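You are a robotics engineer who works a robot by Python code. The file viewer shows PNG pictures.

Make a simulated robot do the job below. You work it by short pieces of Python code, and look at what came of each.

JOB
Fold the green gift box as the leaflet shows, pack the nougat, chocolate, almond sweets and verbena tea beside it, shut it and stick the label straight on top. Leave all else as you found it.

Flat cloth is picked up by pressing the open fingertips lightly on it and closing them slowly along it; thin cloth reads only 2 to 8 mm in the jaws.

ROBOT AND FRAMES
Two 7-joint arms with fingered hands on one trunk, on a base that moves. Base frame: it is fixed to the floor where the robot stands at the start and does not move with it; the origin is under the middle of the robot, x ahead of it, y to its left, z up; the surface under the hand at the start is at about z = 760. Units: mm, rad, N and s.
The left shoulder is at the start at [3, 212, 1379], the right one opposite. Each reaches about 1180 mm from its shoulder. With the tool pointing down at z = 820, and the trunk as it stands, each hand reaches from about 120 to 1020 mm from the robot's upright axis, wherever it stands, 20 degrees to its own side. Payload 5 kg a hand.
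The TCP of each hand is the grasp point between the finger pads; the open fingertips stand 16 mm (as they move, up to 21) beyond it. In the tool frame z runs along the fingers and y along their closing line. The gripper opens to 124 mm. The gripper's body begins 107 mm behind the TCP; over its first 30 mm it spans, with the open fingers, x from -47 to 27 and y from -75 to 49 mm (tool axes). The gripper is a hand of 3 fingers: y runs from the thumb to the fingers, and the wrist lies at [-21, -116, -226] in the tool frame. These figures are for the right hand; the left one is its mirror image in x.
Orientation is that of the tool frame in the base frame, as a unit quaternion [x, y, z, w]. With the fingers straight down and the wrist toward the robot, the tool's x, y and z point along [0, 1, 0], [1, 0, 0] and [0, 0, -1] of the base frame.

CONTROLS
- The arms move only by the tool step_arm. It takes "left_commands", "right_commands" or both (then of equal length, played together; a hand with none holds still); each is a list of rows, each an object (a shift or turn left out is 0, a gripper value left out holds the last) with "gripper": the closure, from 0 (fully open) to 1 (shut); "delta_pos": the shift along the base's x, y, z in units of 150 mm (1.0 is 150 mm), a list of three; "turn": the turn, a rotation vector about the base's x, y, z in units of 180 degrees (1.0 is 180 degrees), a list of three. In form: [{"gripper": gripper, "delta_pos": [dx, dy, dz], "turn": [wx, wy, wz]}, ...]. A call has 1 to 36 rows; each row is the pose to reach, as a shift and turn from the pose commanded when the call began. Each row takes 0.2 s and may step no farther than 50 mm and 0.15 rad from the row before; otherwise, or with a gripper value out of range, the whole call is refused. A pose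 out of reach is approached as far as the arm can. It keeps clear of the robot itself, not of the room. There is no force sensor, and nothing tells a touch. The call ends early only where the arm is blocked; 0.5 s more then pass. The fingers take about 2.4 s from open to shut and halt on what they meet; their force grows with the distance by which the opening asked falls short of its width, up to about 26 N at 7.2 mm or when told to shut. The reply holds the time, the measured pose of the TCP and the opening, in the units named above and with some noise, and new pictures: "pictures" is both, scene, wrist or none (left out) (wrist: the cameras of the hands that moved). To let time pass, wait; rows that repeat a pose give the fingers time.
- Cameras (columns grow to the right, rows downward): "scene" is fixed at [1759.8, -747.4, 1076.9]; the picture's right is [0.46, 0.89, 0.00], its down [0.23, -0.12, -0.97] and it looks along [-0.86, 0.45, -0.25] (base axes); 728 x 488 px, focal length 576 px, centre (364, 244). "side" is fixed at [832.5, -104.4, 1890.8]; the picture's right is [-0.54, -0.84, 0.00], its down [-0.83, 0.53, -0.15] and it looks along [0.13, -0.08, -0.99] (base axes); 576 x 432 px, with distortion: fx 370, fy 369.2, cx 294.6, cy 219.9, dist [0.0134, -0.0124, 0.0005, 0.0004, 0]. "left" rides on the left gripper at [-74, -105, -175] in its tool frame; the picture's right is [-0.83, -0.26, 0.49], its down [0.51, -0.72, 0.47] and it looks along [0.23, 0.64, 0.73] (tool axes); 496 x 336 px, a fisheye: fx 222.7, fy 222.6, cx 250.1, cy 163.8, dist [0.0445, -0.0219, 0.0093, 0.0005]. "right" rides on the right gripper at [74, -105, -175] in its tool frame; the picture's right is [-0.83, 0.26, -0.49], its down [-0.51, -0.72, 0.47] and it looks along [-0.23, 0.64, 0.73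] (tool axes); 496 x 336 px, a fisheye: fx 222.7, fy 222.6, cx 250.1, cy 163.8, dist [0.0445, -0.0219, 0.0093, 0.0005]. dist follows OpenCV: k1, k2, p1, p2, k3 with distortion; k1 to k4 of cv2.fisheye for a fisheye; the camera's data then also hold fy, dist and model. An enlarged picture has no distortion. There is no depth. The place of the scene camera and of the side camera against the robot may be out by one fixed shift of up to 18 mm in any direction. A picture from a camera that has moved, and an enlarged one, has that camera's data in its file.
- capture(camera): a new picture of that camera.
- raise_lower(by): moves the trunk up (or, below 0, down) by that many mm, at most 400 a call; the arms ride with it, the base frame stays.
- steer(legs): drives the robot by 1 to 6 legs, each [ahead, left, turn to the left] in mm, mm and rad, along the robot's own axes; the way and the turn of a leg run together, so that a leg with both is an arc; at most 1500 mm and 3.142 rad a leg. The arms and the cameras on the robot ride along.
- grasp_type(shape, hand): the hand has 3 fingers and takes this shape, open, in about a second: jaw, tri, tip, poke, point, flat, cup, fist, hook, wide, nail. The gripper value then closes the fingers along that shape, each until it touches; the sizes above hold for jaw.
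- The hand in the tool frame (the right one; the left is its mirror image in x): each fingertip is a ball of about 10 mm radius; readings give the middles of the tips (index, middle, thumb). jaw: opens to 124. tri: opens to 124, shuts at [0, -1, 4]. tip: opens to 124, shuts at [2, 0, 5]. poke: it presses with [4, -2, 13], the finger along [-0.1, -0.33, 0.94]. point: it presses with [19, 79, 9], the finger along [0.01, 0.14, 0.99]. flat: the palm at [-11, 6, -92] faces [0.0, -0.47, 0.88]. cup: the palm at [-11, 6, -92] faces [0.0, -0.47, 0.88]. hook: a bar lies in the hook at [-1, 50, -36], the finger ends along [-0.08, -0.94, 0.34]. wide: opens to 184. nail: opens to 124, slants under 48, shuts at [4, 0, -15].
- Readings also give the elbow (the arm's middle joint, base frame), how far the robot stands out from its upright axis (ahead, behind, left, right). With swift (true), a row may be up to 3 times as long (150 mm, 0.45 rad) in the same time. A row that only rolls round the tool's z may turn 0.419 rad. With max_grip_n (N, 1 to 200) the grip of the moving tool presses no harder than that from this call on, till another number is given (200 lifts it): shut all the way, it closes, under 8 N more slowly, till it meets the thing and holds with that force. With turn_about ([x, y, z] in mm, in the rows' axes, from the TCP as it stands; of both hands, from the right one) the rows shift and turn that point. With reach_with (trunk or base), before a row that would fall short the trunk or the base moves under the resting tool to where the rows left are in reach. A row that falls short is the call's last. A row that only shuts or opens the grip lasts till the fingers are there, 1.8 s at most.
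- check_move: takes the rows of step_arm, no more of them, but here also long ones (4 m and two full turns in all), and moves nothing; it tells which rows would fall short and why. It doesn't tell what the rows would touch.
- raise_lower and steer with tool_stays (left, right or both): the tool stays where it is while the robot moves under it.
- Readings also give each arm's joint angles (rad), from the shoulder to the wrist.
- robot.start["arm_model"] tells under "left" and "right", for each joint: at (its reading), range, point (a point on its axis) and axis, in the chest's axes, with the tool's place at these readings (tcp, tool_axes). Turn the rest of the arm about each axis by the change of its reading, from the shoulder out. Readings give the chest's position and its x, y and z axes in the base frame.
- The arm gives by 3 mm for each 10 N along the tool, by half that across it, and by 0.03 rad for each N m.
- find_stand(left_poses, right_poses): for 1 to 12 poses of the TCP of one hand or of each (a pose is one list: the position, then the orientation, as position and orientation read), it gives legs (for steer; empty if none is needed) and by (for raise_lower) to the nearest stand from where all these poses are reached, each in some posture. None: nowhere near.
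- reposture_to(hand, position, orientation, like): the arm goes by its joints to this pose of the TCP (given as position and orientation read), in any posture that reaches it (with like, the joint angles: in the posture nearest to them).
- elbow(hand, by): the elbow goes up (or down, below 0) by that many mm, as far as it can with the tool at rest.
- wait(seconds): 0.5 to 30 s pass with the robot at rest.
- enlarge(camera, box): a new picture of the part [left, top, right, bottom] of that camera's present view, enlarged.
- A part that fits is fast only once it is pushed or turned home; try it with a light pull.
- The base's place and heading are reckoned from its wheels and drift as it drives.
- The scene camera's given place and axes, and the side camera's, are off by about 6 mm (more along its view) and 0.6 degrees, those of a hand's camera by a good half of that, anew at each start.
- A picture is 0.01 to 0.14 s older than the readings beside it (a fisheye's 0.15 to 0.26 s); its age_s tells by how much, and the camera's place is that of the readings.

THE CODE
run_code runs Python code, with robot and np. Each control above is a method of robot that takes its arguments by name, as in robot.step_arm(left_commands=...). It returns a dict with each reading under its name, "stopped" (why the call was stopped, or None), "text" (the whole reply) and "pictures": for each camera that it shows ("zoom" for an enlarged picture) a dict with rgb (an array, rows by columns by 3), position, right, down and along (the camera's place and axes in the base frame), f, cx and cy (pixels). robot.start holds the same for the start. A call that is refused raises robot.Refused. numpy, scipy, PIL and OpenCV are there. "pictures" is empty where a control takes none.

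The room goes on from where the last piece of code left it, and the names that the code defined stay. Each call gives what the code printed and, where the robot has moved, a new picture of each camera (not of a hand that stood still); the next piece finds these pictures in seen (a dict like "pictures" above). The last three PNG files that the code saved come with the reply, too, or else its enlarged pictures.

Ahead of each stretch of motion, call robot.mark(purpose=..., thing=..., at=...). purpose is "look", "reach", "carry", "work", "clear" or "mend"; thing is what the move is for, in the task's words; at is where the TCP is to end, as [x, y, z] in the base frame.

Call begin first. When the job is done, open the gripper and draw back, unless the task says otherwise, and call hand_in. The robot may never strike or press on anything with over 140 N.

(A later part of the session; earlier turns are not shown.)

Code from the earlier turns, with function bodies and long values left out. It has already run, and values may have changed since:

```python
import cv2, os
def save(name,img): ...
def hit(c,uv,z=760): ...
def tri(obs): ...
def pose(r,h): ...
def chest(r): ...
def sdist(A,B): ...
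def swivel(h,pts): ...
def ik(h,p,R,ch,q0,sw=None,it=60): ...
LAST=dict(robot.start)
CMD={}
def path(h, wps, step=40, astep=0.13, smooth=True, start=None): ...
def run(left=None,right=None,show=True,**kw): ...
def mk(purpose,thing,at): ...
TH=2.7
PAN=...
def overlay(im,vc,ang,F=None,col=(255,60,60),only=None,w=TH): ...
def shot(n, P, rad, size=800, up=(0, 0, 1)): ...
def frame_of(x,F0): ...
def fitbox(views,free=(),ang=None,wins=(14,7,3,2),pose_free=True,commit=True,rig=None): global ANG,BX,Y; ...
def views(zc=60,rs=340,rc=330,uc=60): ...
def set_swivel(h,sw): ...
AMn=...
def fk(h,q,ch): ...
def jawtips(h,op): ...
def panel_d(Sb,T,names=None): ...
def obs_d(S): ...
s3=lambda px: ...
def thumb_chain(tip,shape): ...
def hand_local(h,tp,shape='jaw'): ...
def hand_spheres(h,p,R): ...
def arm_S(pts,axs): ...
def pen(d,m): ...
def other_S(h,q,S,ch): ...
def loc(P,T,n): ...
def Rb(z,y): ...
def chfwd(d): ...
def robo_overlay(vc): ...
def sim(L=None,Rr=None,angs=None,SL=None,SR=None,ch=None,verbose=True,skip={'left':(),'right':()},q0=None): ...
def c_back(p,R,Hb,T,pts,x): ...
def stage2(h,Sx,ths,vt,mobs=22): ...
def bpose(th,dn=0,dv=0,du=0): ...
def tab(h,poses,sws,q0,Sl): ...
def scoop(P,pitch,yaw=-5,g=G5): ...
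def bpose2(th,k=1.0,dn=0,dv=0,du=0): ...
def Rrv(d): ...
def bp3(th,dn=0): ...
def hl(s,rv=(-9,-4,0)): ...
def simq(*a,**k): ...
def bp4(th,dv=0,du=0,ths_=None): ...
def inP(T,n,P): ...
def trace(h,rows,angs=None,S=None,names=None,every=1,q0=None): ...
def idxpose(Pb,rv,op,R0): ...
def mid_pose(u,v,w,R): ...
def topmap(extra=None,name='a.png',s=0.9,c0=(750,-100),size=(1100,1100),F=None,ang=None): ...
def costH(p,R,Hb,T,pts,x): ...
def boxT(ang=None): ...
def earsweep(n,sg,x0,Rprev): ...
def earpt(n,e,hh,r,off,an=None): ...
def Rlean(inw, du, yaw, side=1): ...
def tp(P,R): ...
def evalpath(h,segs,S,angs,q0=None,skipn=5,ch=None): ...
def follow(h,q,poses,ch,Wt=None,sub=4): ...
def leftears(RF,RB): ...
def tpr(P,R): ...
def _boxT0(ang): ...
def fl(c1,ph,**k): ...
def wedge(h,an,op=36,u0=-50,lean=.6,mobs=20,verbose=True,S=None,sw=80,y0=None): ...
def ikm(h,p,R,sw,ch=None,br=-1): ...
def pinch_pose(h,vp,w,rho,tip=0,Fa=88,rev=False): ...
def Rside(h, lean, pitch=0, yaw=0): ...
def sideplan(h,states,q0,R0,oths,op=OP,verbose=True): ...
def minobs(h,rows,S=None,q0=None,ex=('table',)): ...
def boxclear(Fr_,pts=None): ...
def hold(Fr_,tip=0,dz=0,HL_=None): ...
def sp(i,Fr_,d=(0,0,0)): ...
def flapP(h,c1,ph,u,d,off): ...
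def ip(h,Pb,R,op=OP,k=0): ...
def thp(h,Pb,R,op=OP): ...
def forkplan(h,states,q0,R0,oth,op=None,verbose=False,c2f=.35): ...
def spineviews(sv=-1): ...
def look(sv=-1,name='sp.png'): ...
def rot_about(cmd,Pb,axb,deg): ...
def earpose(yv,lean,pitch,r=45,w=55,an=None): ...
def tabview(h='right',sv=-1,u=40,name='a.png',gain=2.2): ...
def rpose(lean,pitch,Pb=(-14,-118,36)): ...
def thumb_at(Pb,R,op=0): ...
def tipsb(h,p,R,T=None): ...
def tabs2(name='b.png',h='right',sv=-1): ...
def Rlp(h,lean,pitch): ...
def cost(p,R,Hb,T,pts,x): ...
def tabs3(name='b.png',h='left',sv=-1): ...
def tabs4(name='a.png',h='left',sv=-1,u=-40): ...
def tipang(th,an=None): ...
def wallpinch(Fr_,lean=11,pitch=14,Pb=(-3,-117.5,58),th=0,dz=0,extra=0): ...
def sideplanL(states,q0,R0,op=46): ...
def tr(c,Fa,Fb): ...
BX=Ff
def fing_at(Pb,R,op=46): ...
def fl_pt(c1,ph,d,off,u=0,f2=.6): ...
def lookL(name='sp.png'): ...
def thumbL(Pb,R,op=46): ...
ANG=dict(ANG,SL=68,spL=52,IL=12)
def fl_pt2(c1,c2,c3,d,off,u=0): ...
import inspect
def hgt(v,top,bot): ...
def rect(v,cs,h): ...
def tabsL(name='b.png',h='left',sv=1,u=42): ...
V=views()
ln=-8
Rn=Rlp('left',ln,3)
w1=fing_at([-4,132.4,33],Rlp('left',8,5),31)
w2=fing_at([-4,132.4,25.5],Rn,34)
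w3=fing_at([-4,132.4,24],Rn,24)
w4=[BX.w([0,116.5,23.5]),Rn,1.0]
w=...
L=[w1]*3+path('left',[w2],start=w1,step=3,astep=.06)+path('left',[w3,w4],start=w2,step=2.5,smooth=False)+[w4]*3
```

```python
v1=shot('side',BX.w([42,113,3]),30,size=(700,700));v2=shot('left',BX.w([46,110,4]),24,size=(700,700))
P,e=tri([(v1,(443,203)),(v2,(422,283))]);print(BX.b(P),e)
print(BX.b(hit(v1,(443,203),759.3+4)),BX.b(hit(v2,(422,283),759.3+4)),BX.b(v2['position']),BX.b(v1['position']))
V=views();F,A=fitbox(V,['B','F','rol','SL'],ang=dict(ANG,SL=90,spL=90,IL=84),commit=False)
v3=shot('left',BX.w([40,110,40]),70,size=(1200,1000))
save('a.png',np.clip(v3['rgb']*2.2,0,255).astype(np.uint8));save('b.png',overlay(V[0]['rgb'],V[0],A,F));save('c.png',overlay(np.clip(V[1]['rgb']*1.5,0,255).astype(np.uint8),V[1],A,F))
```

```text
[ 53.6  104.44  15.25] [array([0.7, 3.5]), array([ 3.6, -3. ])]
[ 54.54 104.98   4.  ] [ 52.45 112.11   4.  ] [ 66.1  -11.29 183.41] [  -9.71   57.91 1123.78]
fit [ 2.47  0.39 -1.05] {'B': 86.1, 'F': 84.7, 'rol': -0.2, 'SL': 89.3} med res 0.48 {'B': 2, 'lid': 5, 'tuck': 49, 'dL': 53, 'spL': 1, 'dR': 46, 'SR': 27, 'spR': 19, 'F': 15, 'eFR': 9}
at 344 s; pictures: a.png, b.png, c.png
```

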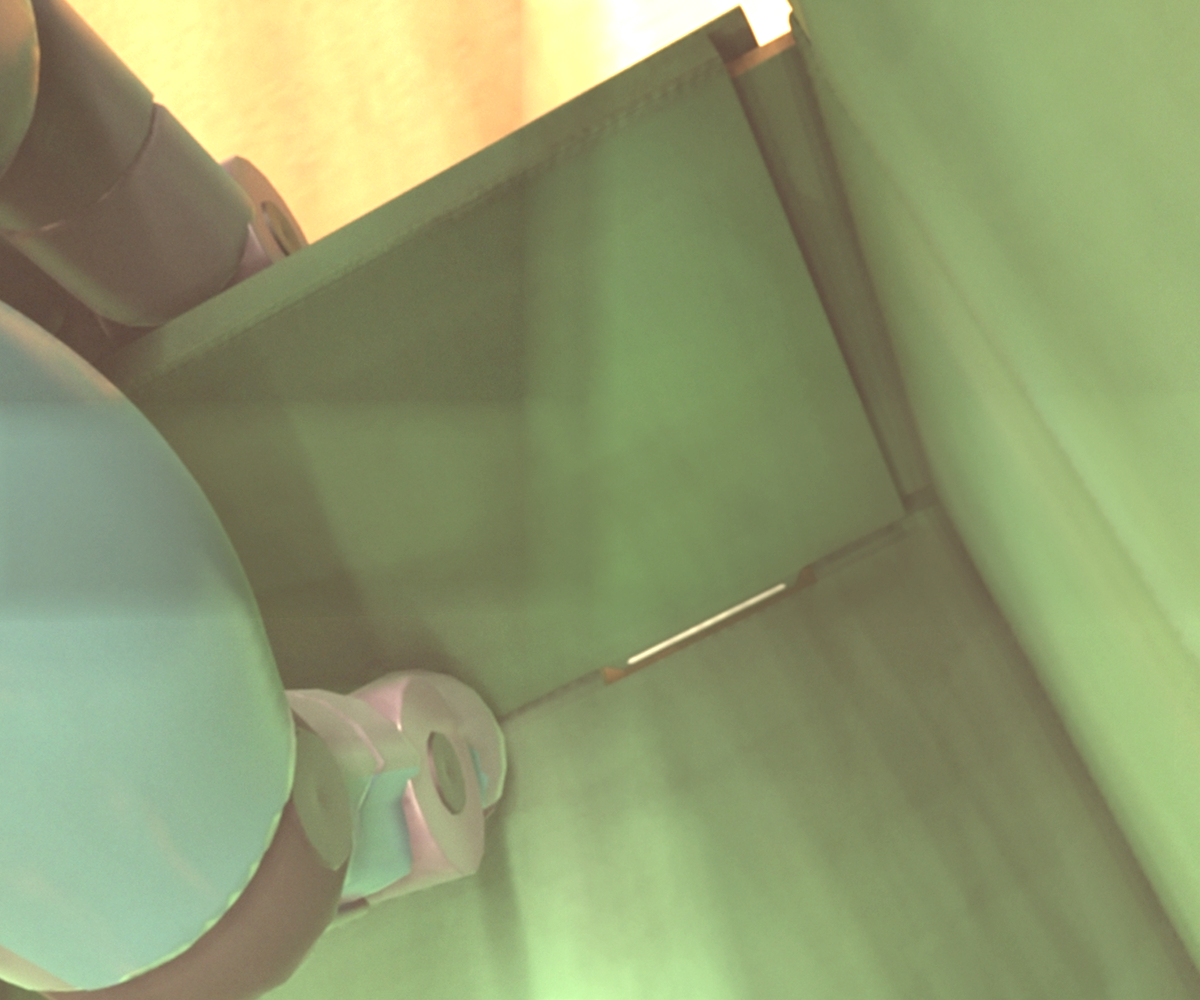

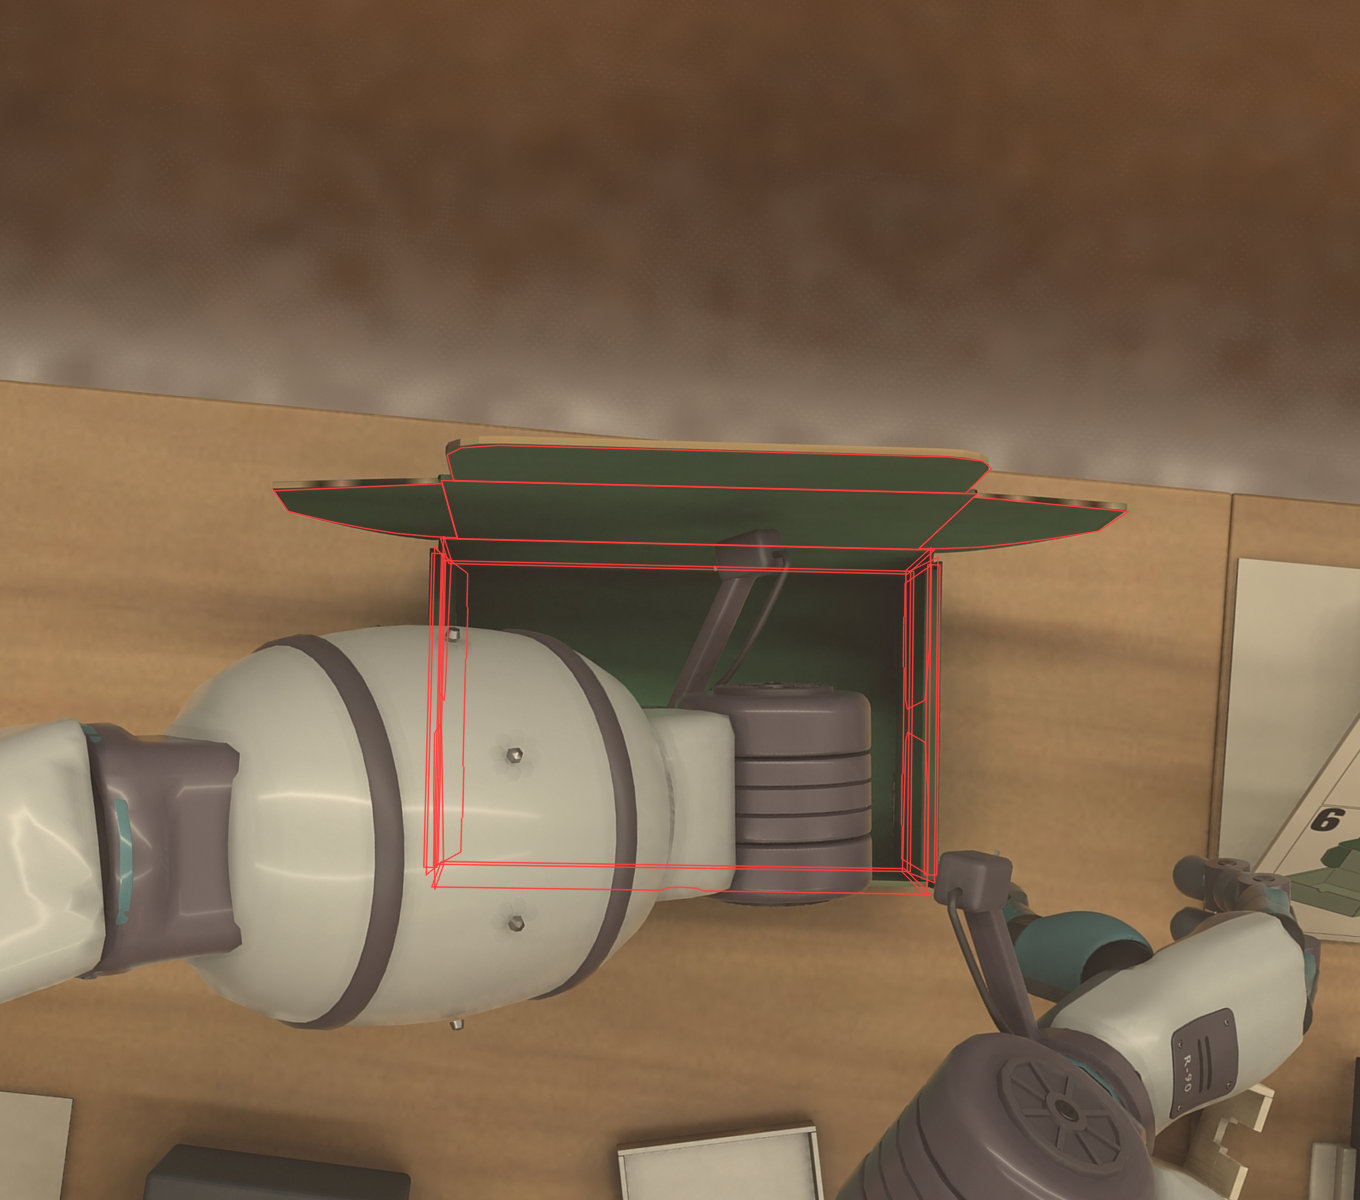

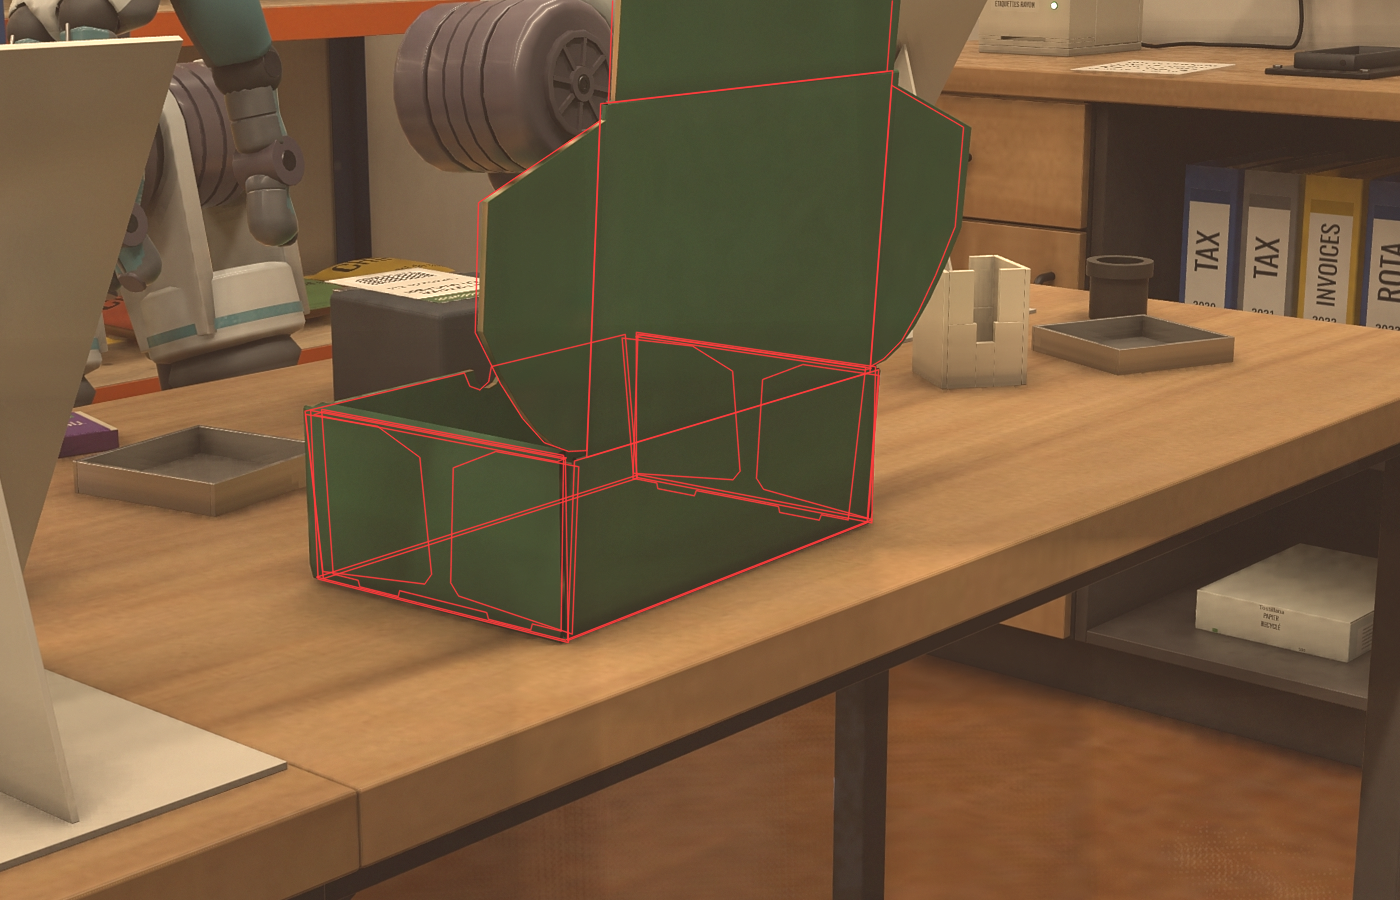

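```python
F,A=fitbox(V,['B'],ang=dict(ANG,SL=90,spL=90,IL=84,F=89))
a=shot('side',BX.w([42,110,3]),30,size=(700,700));b=shot('side',BX.w([-40,-110,3]),30,size=(700,700));c=shot('side',BX.w([42,-110,3]),30,size=(700,700))
save('a.png',np.clip(np.hstack([a['rgb'],b['rgb'],c['rgb']])*2.6,0,255).astype(np.uint8))
v2=shot('left',BX.w([52,110,4]),12,size=(900,700));v4=shot('left',BX.w([-25,110,4]),14,size=(900,700))
save('b.png',np.clip(np.hstack([v2['rgb'],v4['rgb']])*2.4,0,255).astype(np.uint8))
```

```text
fit [ 2.29  0.28 -1.03] {'B': 86.1} med res 0.59 {'B': 2, 'lid': 5, 'tuck': 50, 'dL': 52, 'SL': 1, 'spL': 1, 'dR': 46, 'SR': 27, 'spR': 20, 'F': 6, 'eFR': 8, 'IR': 1}
at 344 s; pictures: b.png
```

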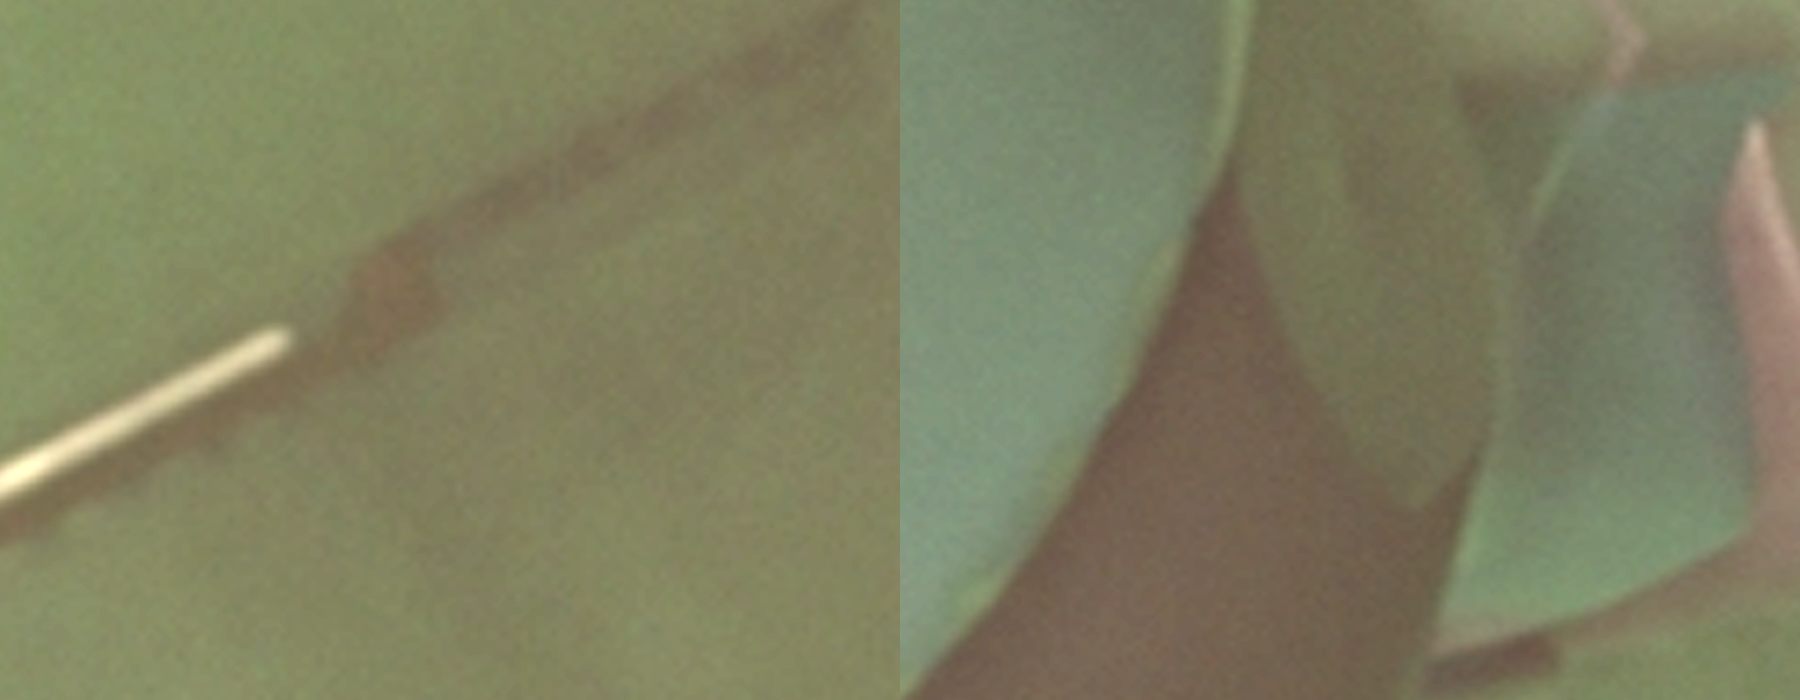

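```python
save('a.png',np.clip(np.hstack([a['rgb'],b['rgb'],c['rgb']])*2.6,0,255).astype(np.uint8))
```

```text
at 344 s; pictures: none, as the robot has not moved
```

```python
im=np.clip(np.hstack([a['rgb'],b['rgb'],c['rgb']])*2.6,0,255).astype(np.uint8);save('c.png',cv2.resize(im,(1800,600),interpolation=cv2.INTER_AREA))
```

```text
at 344 s; pictures: c.png
```

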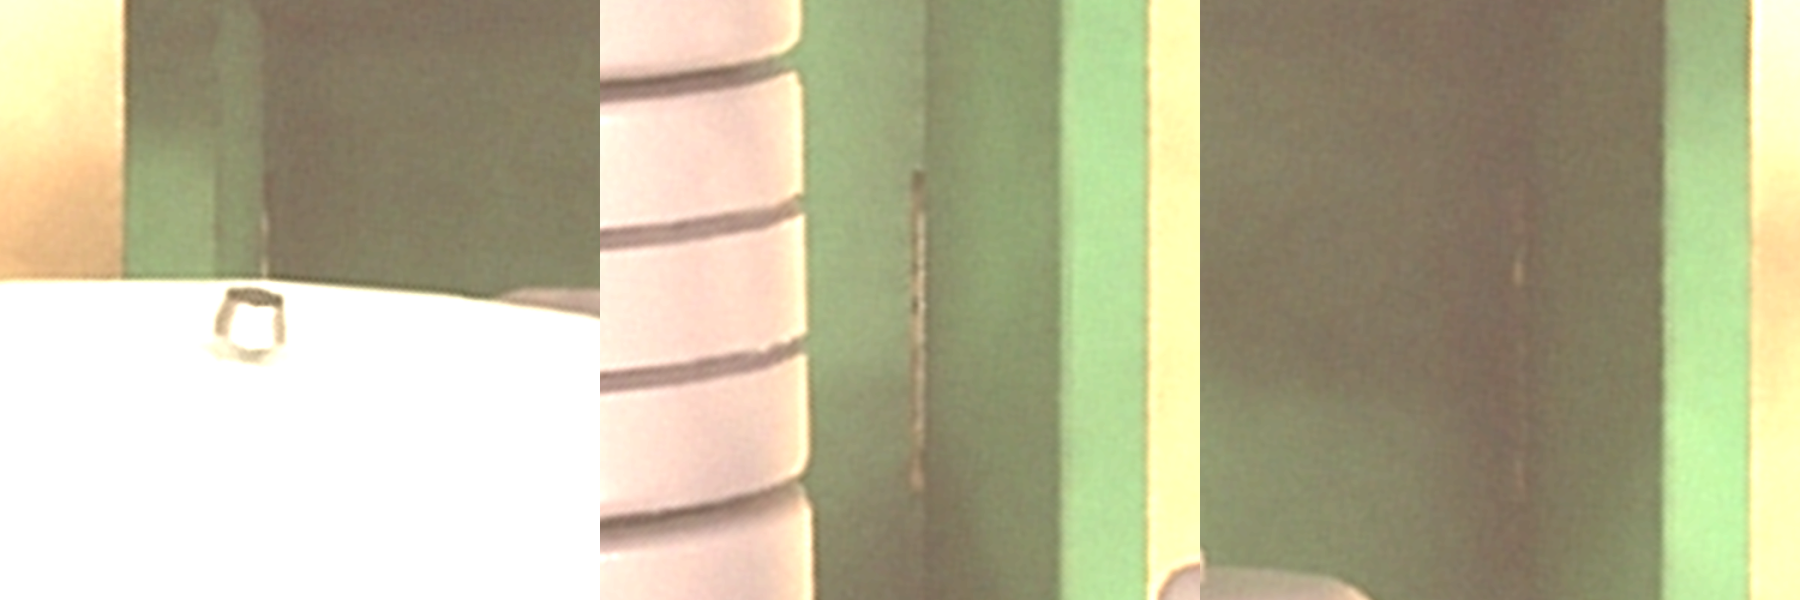

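```python
r=robot.capture(camera='left');print(r.keys());print(r['text'][:1500])
```

```text
dict_keys(['stopped', 'text', 'taken', 'pictures'])
taken
at 344 s; pictures: none, as the robot has not moved
```

```python
p0,R0,g0=CMD['left']
L=path('left',[[p0+[0,0,-9],R0,1.0]],step=3.1)
r=run(left=L)
v2=shot('left',BX.w([52,110,4]),12,size=(900,700));v4=shot('left',BX.w([72,119,82]),14,size=(900,700))
save('b.png',np.clip(np.hstack([v2['rgb'],v4['rgb']])*2.4,0,255).astype(np.uint8))
```

```text
left jaw tcp(box) [ -1.32 116.28  20.7 ] err [3.06 0.12 6.2 ] [-0.08 -0.57  0.05] open 11.9 sw 107 (182, 'disp')
    tips(tool) [[-8.8, 11.5, 3.9], [16.3, 13.1, 3.0], [-1.4, -10.9, 1.2]] box [[7.4, 128.4, 19.0], [-17.8, 129.4, 18.5], [0.4, 105.7, 18.1]] q [1.41, -0.007, -2.112, 1.299, -1.817, 1.772, -0.021]
right jaw tcp(box) [ -80.36 -180.51  170.8 ] err [-1.62 -0.31  0.8 ] [ 0.22 -0.32  0.14] open 64.8 sw 79 (112, 'leaflet')
    tips(tool) [[9.3, 43.4, 5.9], [-14.9, 43.1, 4.7], [0.3, -44.1, 4.6]] box [[-67.6, -222.8, 163.6], [-91.4, -223.4, 158.8], [-81.3, -136.2, 170.3]] q [0.78, 1.063, -1.096, 2.215, 0.529, -1.866, 2.545]
at 345 s; pictures: scene, left, side, b.png
```

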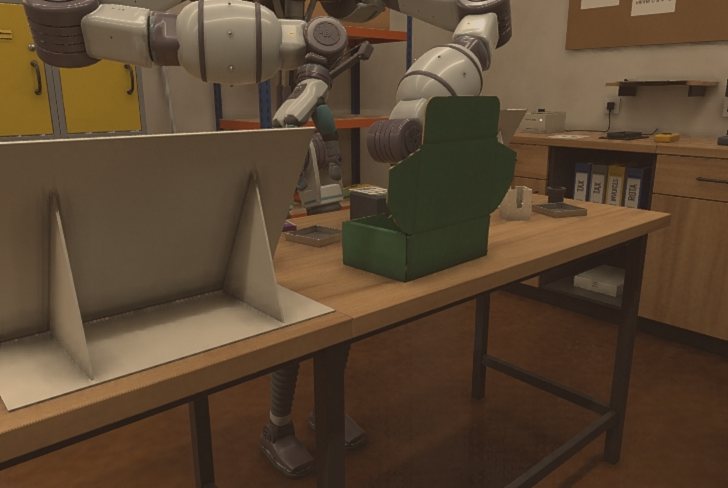

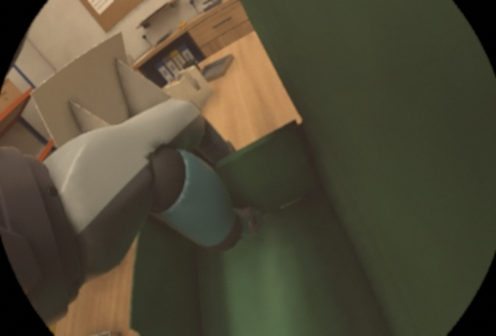

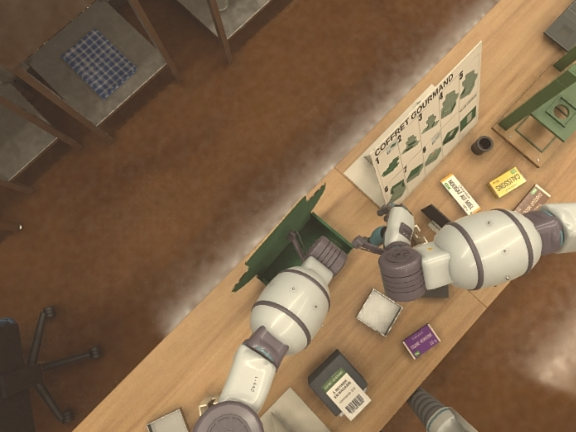

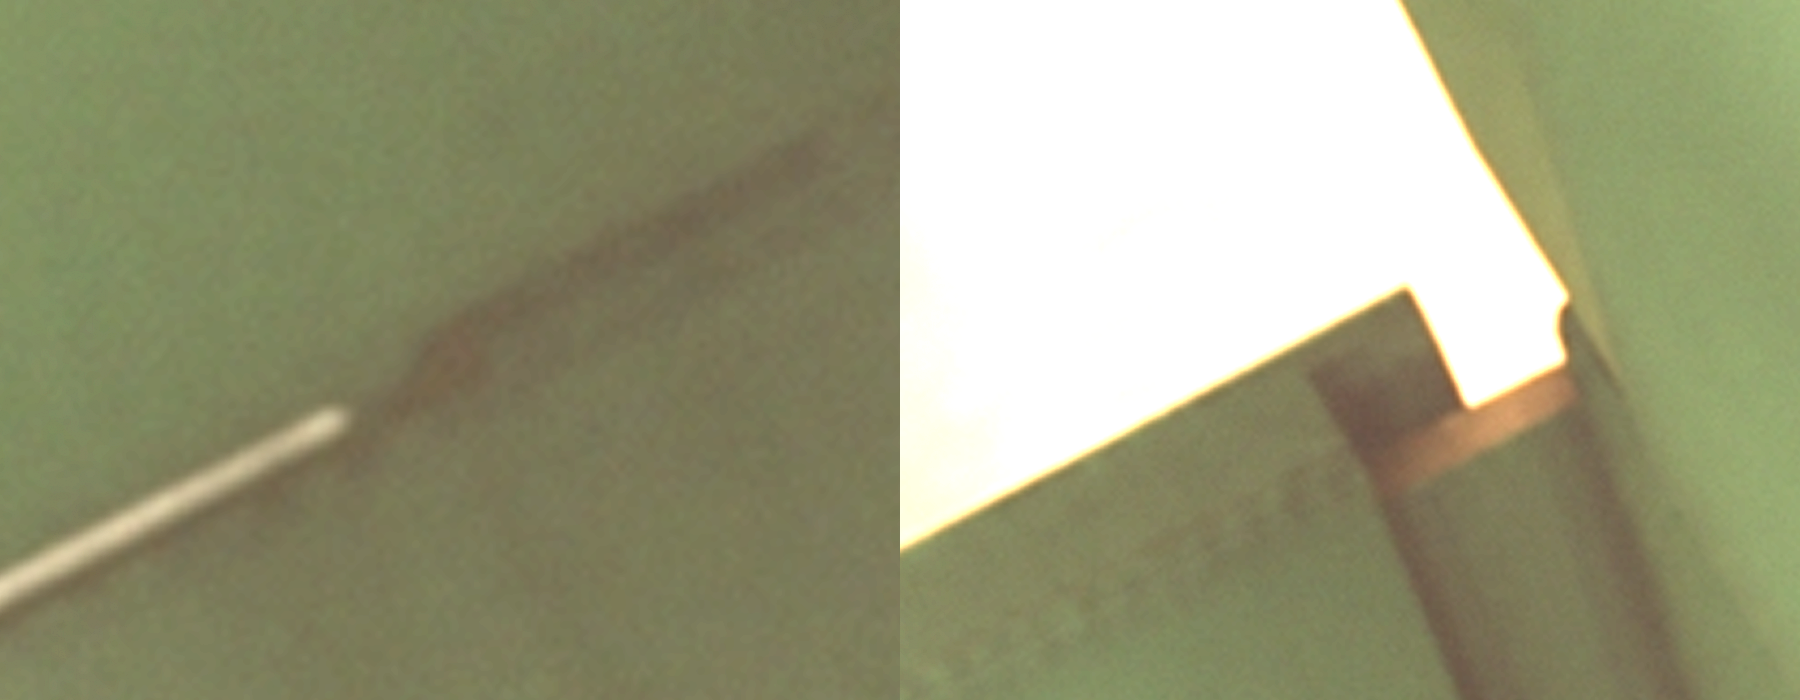

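```python
ANG.update(SL=90,spL=90,IL=90)
for n in['B','lid','tuck','dL','dR','F']: print(n,PAN[n])
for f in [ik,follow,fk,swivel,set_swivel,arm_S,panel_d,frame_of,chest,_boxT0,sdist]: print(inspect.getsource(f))
print(chest(LAST));print({k:v for k,v in LAST.items() if 'left' not in k and 'right' not in k and k!='text'})
print(AMn['left']['rg'],AMn['right']['rg'])
```

```text
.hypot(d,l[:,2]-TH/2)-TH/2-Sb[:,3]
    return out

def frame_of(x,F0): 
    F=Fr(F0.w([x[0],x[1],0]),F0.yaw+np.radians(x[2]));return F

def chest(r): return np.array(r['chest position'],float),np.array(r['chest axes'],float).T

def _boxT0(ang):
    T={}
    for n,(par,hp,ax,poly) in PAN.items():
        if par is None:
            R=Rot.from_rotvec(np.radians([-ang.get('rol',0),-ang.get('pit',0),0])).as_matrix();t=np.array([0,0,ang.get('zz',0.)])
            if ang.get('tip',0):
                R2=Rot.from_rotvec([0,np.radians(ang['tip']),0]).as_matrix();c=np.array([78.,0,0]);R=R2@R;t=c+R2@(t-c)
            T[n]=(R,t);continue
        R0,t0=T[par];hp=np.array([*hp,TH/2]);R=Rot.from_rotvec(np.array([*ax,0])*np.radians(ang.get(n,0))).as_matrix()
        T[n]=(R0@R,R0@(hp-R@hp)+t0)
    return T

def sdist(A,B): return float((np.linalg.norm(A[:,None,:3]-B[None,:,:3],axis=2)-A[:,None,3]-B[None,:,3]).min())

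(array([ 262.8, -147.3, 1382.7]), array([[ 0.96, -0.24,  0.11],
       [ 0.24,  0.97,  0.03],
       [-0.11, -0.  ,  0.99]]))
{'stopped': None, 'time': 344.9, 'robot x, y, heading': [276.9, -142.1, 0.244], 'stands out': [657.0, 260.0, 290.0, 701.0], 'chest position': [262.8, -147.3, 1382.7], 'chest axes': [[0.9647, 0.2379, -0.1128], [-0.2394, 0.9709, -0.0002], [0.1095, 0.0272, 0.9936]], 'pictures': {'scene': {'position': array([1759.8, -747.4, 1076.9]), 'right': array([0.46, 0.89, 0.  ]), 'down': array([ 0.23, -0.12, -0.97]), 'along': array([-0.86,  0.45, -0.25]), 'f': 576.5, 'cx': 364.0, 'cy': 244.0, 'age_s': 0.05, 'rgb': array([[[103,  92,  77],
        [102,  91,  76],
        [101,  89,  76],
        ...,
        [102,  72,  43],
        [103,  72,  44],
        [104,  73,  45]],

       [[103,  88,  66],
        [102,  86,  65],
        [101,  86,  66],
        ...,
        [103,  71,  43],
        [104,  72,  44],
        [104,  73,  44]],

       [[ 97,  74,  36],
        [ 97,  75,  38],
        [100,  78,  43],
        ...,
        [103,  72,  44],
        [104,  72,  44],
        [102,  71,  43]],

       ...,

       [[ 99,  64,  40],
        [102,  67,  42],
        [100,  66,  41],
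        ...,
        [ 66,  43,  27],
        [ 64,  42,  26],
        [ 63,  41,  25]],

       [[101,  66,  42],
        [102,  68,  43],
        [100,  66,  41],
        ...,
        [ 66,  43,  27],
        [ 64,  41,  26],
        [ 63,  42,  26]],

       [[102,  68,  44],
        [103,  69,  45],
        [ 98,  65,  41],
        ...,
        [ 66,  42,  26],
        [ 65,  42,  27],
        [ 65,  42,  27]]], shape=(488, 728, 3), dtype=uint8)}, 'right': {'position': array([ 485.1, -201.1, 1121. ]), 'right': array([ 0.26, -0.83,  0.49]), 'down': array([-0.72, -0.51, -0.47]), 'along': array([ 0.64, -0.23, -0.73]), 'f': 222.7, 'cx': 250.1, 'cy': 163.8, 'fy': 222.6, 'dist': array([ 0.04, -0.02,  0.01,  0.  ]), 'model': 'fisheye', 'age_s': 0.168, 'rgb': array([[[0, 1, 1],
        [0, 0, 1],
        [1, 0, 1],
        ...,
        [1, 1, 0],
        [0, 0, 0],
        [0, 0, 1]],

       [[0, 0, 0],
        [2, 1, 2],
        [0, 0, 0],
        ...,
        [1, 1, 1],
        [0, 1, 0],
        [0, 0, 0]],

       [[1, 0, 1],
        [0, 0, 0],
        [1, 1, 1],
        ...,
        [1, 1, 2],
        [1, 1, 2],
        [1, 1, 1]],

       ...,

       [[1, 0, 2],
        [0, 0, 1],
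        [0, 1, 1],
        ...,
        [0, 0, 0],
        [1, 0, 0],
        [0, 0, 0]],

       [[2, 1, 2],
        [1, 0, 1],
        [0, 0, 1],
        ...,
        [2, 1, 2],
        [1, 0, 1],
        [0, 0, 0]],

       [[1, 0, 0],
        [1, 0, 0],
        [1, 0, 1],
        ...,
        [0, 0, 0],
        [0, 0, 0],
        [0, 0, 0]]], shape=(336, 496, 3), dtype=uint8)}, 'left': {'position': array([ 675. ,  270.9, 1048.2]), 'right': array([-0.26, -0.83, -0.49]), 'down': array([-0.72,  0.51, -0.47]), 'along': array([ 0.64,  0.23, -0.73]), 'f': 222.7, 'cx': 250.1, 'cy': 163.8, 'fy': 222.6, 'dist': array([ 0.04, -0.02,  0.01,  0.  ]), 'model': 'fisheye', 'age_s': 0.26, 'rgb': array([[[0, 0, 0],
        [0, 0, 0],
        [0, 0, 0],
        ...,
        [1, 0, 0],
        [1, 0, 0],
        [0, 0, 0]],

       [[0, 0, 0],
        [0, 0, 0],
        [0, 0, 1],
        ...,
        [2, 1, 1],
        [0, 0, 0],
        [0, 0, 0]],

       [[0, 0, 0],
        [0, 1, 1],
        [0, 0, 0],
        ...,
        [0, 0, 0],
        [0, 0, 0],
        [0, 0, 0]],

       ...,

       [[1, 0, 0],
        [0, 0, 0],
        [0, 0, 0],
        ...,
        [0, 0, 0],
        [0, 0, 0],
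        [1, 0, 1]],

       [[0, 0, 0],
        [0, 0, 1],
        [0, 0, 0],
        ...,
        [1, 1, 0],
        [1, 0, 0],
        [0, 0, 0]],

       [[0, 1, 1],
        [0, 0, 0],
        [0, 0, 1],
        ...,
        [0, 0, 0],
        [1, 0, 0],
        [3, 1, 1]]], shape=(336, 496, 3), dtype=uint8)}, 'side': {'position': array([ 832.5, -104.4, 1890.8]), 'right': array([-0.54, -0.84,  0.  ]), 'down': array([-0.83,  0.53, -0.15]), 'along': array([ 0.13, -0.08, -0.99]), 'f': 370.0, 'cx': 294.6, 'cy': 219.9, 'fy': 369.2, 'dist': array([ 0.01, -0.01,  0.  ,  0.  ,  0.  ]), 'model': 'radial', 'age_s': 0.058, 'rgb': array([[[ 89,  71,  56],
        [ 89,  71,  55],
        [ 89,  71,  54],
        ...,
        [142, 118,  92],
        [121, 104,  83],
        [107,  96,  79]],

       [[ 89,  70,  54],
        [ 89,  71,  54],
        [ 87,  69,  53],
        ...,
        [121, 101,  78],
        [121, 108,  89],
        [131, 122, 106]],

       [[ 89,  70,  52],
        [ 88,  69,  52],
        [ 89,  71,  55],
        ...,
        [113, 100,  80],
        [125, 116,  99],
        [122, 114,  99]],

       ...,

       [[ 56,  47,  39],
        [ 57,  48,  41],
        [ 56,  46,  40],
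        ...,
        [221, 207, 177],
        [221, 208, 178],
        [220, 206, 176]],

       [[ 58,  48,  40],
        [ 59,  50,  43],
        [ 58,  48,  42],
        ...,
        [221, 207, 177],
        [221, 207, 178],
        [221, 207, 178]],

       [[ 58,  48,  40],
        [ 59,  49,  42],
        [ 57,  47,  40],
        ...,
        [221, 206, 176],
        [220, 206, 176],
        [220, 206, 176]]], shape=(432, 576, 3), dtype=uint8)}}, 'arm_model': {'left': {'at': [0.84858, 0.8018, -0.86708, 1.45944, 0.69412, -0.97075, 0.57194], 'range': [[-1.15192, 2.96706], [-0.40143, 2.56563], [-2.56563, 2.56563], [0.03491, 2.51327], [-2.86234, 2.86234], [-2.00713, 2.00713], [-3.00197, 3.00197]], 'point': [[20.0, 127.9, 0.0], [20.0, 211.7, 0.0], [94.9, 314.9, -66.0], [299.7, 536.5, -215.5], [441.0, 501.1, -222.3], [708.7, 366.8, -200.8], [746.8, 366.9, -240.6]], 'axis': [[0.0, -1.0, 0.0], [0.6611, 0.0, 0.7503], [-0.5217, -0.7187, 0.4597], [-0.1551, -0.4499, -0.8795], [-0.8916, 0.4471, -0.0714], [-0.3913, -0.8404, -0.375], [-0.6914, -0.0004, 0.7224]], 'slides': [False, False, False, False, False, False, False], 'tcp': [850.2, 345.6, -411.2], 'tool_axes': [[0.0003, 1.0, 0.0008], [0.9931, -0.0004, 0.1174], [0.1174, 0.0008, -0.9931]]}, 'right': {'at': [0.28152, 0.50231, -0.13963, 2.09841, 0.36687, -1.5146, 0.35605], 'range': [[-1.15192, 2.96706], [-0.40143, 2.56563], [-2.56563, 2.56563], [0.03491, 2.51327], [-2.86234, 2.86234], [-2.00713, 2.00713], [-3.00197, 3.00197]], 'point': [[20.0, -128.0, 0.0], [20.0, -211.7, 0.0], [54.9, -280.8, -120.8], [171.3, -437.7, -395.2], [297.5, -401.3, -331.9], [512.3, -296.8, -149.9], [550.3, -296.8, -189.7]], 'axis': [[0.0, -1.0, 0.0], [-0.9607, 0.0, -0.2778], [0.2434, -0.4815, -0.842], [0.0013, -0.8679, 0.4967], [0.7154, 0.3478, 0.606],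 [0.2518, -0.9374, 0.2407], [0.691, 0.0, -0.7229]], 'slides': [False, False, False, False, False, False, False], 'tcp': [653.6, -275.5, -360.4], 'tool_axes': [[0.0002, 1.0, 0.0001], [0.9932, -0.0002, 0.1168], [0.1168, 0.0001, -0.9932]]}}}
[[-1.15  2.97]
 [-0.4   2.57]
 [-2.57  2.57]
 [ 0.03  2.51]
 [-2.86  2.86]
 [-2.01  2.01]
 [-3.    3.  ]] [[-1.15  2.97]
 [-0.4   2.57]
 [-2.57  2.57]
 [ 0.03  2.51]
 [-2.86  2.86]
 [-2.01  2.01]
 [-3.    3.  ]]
at 345 s; pictures: none, as the robot has not moved
```

```python
def dpose(h,lam,th,a=100,d=50,F=None,pre=0,tilt=0,op=0,ang=None):
    F=F or BX;n='dL' if h=='left' else 'dR';sv=1 if h=='left' else -1
    R,t=boxT(dict(ang or ANG,lid=lam,dL=th,dR=th))[n];P=R@np.array([158+a,sv*(110+d),TH/2])+t
    z=-R[:,0];y=R[:,2];o=sv*R[:,1]
    z=z*np.cos(np.radians(tilt))-o*np.sin(np.radians(tilt))
    Rt=F.R@np.c_[np.cross(y,z),y,z];return [F.w(P)-Rt[:,2]*(4+pre),Rt,1-op/124]
rng=np.random.default_rng(0)
def iks(h,p,R,ch,sws=(40,60,80,100,120),n=6):
    out=[];rg=AMn[h]['rg']
    for sw in sws:
        for q5,q6,q7 in[(0.5,-1.2,0),(-2,1.2,0),(2,1.2,0),(0,1.2,0),(0.5,-1.2,-2),(0.5,-1.2,2),(-2,1.2,2),(-2,1.2,-2)]:
            q,e=ik(h,p,R,ch,[1.0,0.7,-1.2,1.5,q5,q6,q7],sw,it=40)
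            if e<1 and abs(swivel(h,fk(h,q,ch)[2])-sw)<3 and not any(np.abs(q-o[1]).max()<.1 for o in out): out.append((sw,q))
    return out
ch=chest(LAST)
for du,dv in[(0,0),(-40,80)]:
    F=frame_of([du,dv,0],BX);print('box',du,dv)
    for h in('left','right'):
        seq=[dpose(h,0,t,F=F) for t in np.linspace(0,96,9)]+[dpose(h,l,96,F=F) for l in np.linspace(10,60,6)]
        for sw,q in iks(h,*seq[0][:2],ch):
            qs=np.array(follow(h,q,[s[:2] for s in seq],ch));rg=AMn[h]['rg'];lim=min((qs-rg[:,0]).min(),(rg[:,1]-qs).min())
            er=max(np.linalg.norm(fk(h,qq,ch)[0]-s[0]) for qq,s in zip(qs,seq))
            od=min(obs_d(arm_S(*fk(h,qq,ch)[2:])).min() for qq in qs)
            print(h,sw,q,'->',qs[8],qs[-1],'lim %.2f er %.1f obs %.0f'%(lim,er,od))
```

```text
box 0 0
left 80 [ 1.36  0.23 -1.47  1.    1.83 -1.91 -2.25] -> [ 1.24  0.58 -1.4   1.67  1.52 -0.95 -0.43] [ 0.67  0.67 -1.37  2.04 -0.35 -0.73  0.07] lim 0.10 er 0.0 obs -76
left 80 [ 1.36  0.23 -1.47  1.   -1.31  1.91  0.89] -> [ 1.24  0.58 -1.4   1.67 -1.63  0.95  2.71] [ 0.96  0.72 -1.46  2.02 -2.8   0.66  2.98] lim 0.02 er 35.5 obs -10
left 100 [ 1.53  0.22 -1.81  1.    2.12 -1.75 -2.32] -> [ 1.68  0.53 -2.02  1.67  1.93 -0.55 -0.52] [ 1.09  0.66 -1.86  2.04 -0.47 -0.87  0.52] lim 0.26 er 0.0 obs -49
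left 100 [ 1.53  0.22 -1.81  1.   -1.03  1.75  0.82] -> [ 1.68  0.53 -2.02  1.67 -1.21  0.55  2.62] [ 1.56  0.38 -2.45  2.04 -0.49 -1.13  1.08] lim 0.00 er 47.8 obs -2
left 120 [ 1.68  0.15 -2.15  1.    2.41 -1.61 -2.43] -> [ 1.94  0.35 -2.42  1.67  2.65 -0.31 -1.02] [ 1.63  0.3  -2.54  2.04  2.66  1.18 -1.95] lim 0.00 er 4.5 obs 6
left 120 [ 1.68  0.15 -2.15  1.   -0.73  1.61  0.71] -> [ 1.94  0.35 -2.42  1.67 -0.49  0.31  2.12] [ 1.2   0.62 -1.99  2.04 -0.49 -0.92  0.64] lim 0.02 er 0.0 obs -36
right 100 [ 1.51  0.57 -1.75  1.05  1.87 -1.91 -2.7 ] -> [ 1.44  0.97 -1.67  1.58  2.07 -0.99 -1.15] [ 0.33  1.17 -0.91  1.98  0.48 -0.02 -0.7 ] lim 0.10 er 0.0 obs 91
right 100 [ 1.51  0.57 -1.75  1.05 -1.27  1.91  0.44] -> [ 1.44  0.97 -1.67  1.58 -1.08  0.99  1.99] [ 0.33  1.17 -0.9   1.98 -2.66  0.02  2.45] lim 0.10 er 0.0 obs 91
right 120 [ 1.69  0.51 -2.15  1.05  2.15 -1.74 -2.78] -> [ 1.81  0.89 -2.21  1.58  2.43 -0.79 -1.35] [ 1.63  1.08 -2.51  1.98  1.77  0.56 -1.64] lim 0.04 er 0.0 obs 90
right 120 [ 1.69  0.51 -2.15  1.05 -0.99  1.74  0.36] -> [ 1.81  0.89 -2.21  1.58 -0.71  0.79  1.79] [ 1.63  1.08 -2.51  1.98 -1.37 -0.56  1.5 ] lim 0.03 er 0.0 obs 90
box -40 80
left 80 [ 1.32  0.43 -1.43  1.27  1.83 -1.9  -2.19] -> [ 1.17  0.76 -1.35  1.83  1.52 -0.96 -0.46] [ 0.48  0.84 -1.23  2.16 -0.39 -0.64  0.04] lim 0.11 er 0.0 obs -47
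left 80 [ 1.32  0.43 -1.43  1.27 -1.31  1.9   0.95] -> [ 1.17  0.76 -1.35  1.83 -1.62  0.96  2.68] [ 0.88  0.91 -1.42  2.15 -2.81  0.59  2.98] lim 0.03 er 39.0 obs -20
left 100 [ 1.54  0.42 -1.81  1.27  2.09 -1.7  -2.27] -> [ 1.66  0.73 -1.99  1.83  1.83 -0.58 -0.52] [ 0.91  0.86 -1.73  2.16 -0.57 -0.78  0.45] lim 0.31 er 0.0 obs -53
left 100 [ 1.54  0.42 -1.81  1.27 -1.06  1.7   0.87] -> [ 1.66  0.73 -1.99  1.83 -1.31  0.58  2.62] [ 0.88  0.91 -1.42  2.15 -2.81  0.59  2.98] lim 0.02 er 39.0 obs -19
left 120 [ 1.73  0.34 -2.17  1.27  2.36 -1.53 -2.4 ] -> [ 1.99  0.52 -2.47  1.83  2.56 -0.28 -1.03] [ 1.01  0.85 -1.84  2.16 -0.6  -0.82  0.53] lim 0.09 er 2.7 obs -56
left 120 [ 1.73  0.34 -2.17  1.27 -0.79  1.53  0.74] -> [ 1.99  0.52 -2.47  1.83 -0.58  0.28  2.11] [ 0.89  0.91 -1.44  2.15 -2.82  0.6   2.99] lim 0.00 er 39.1 obs -18
right 100 [ 1.52  0.57 -1.79  1.25  1.95 -1.83 -2.51] -> [ 1.51  0.94 -1.78  1.75  1.99 -0.85 -0.96] [ 0.33  1.11 -1.    2.11 -0.3  -0.2   0.02] lim 0.18 er 0.0 obs 111
right 100 [ 1.52  0.57 -1.78  1.25 -1.19  1.83  0.63] -> [ 1.51  0.94 -1.78  1.75 -1.16  0.84  2.18] [ 0.99  1.19 -1.58  2.09 -2.79  0.17  2.94] lim 0.06 er 30.8 obs 119
right 120 [ 1.73  0.49 -2.18  1.25  2.21 -1.64 -2.61] -> [ 1.89  0.81 -2.33  1.75  2.42 -0.6  -1.22] [ 0.47  1.14 -1.16  2.11 -0.56 -0.23  0.32] lim 0.03 er 0.0 obs 106
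right 120 [ 1.73  0.49 -2.18  1.25 -0.93  1.64  0.53] -> [ 1.89  0.81 -2.33  1.75 -0.72  0.6   1.92] [ 1.15  1.18 -1.73  2.08 -2.73  0.16  2.96] lim 0.03 er 36.1 obs 134
at 345 s; pictures: none, as the robot has not moved
```

```python
p0,R0,g0=CMD['left'];print(BX.b(p0))
w1=[p0+[0,0,8],R0,1-30/124];w2=[p0+[0,0,18],Rlp('left',-4,5),1-60/124]
L=path('left',[w1,w2],step=20)
mk('clear','left side wall of the gift box',w2[0])
r=run(left=L)
v2=shot('left',BX.w([40,110,4]),28,size=(900,700));v4=shot('left',BX.w([-35,110,4]),28,size=(900,700))
save('b.png',np.clip(np.hstack([v2['rgb'],v4['rgb']])*2.2,0,255).astype(np.uint8))
v=shot('scene',pose(LAST,'right')[0],70,size=(1000,900));save('a.png',np.clip(v['rgb']*1.8,0,255).astype(np.uint8))
```

```text
[ -4.38 116.16  14.5 ]
left jaw tcp(box) [ -4.31 117.09  30.3 ] err [ 0.07  0.93 -2.2 ] [ 0.21 -0.14 -0.02] open 58.0 sw 106 (178, 'disp')
    tips(tool) [[-9.3, 38.8, 4.4], [16.1, 38.7, 5.0], [0.2, -41.1, 3.2]] box [[5.1, 156.1, 29.6], [-20.1, 156.1, 26.7], [-4.0, 76.3, 24.1]] q [1.44, 0.04, -2.101, 1.403, -1.848, 1.728, 0.023]
right jaw tcp(box) [ -79.69 -180.72  171.8 ] err [-0.95 -0.52  1.8 ] [ 0.21 -0.43  0.02] open 64.8 sw 79 (112, 'leaflet')
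    tips(tool) [[9.3, 43.4, 5.9], [-14.9, 43.1, 4.7], [0.3, -44.1, 4.6]] box [[-67.0, -223.1, 164.6], [-90.8, -223.5, 159.8], [-80.5, -136.4, 171.3]] q [0.784, 1.063, -1.094, 2.218, 0.531, -1.868, 2.546]
at 347 s; pictures: scene, left, side, b.png, a.png
```

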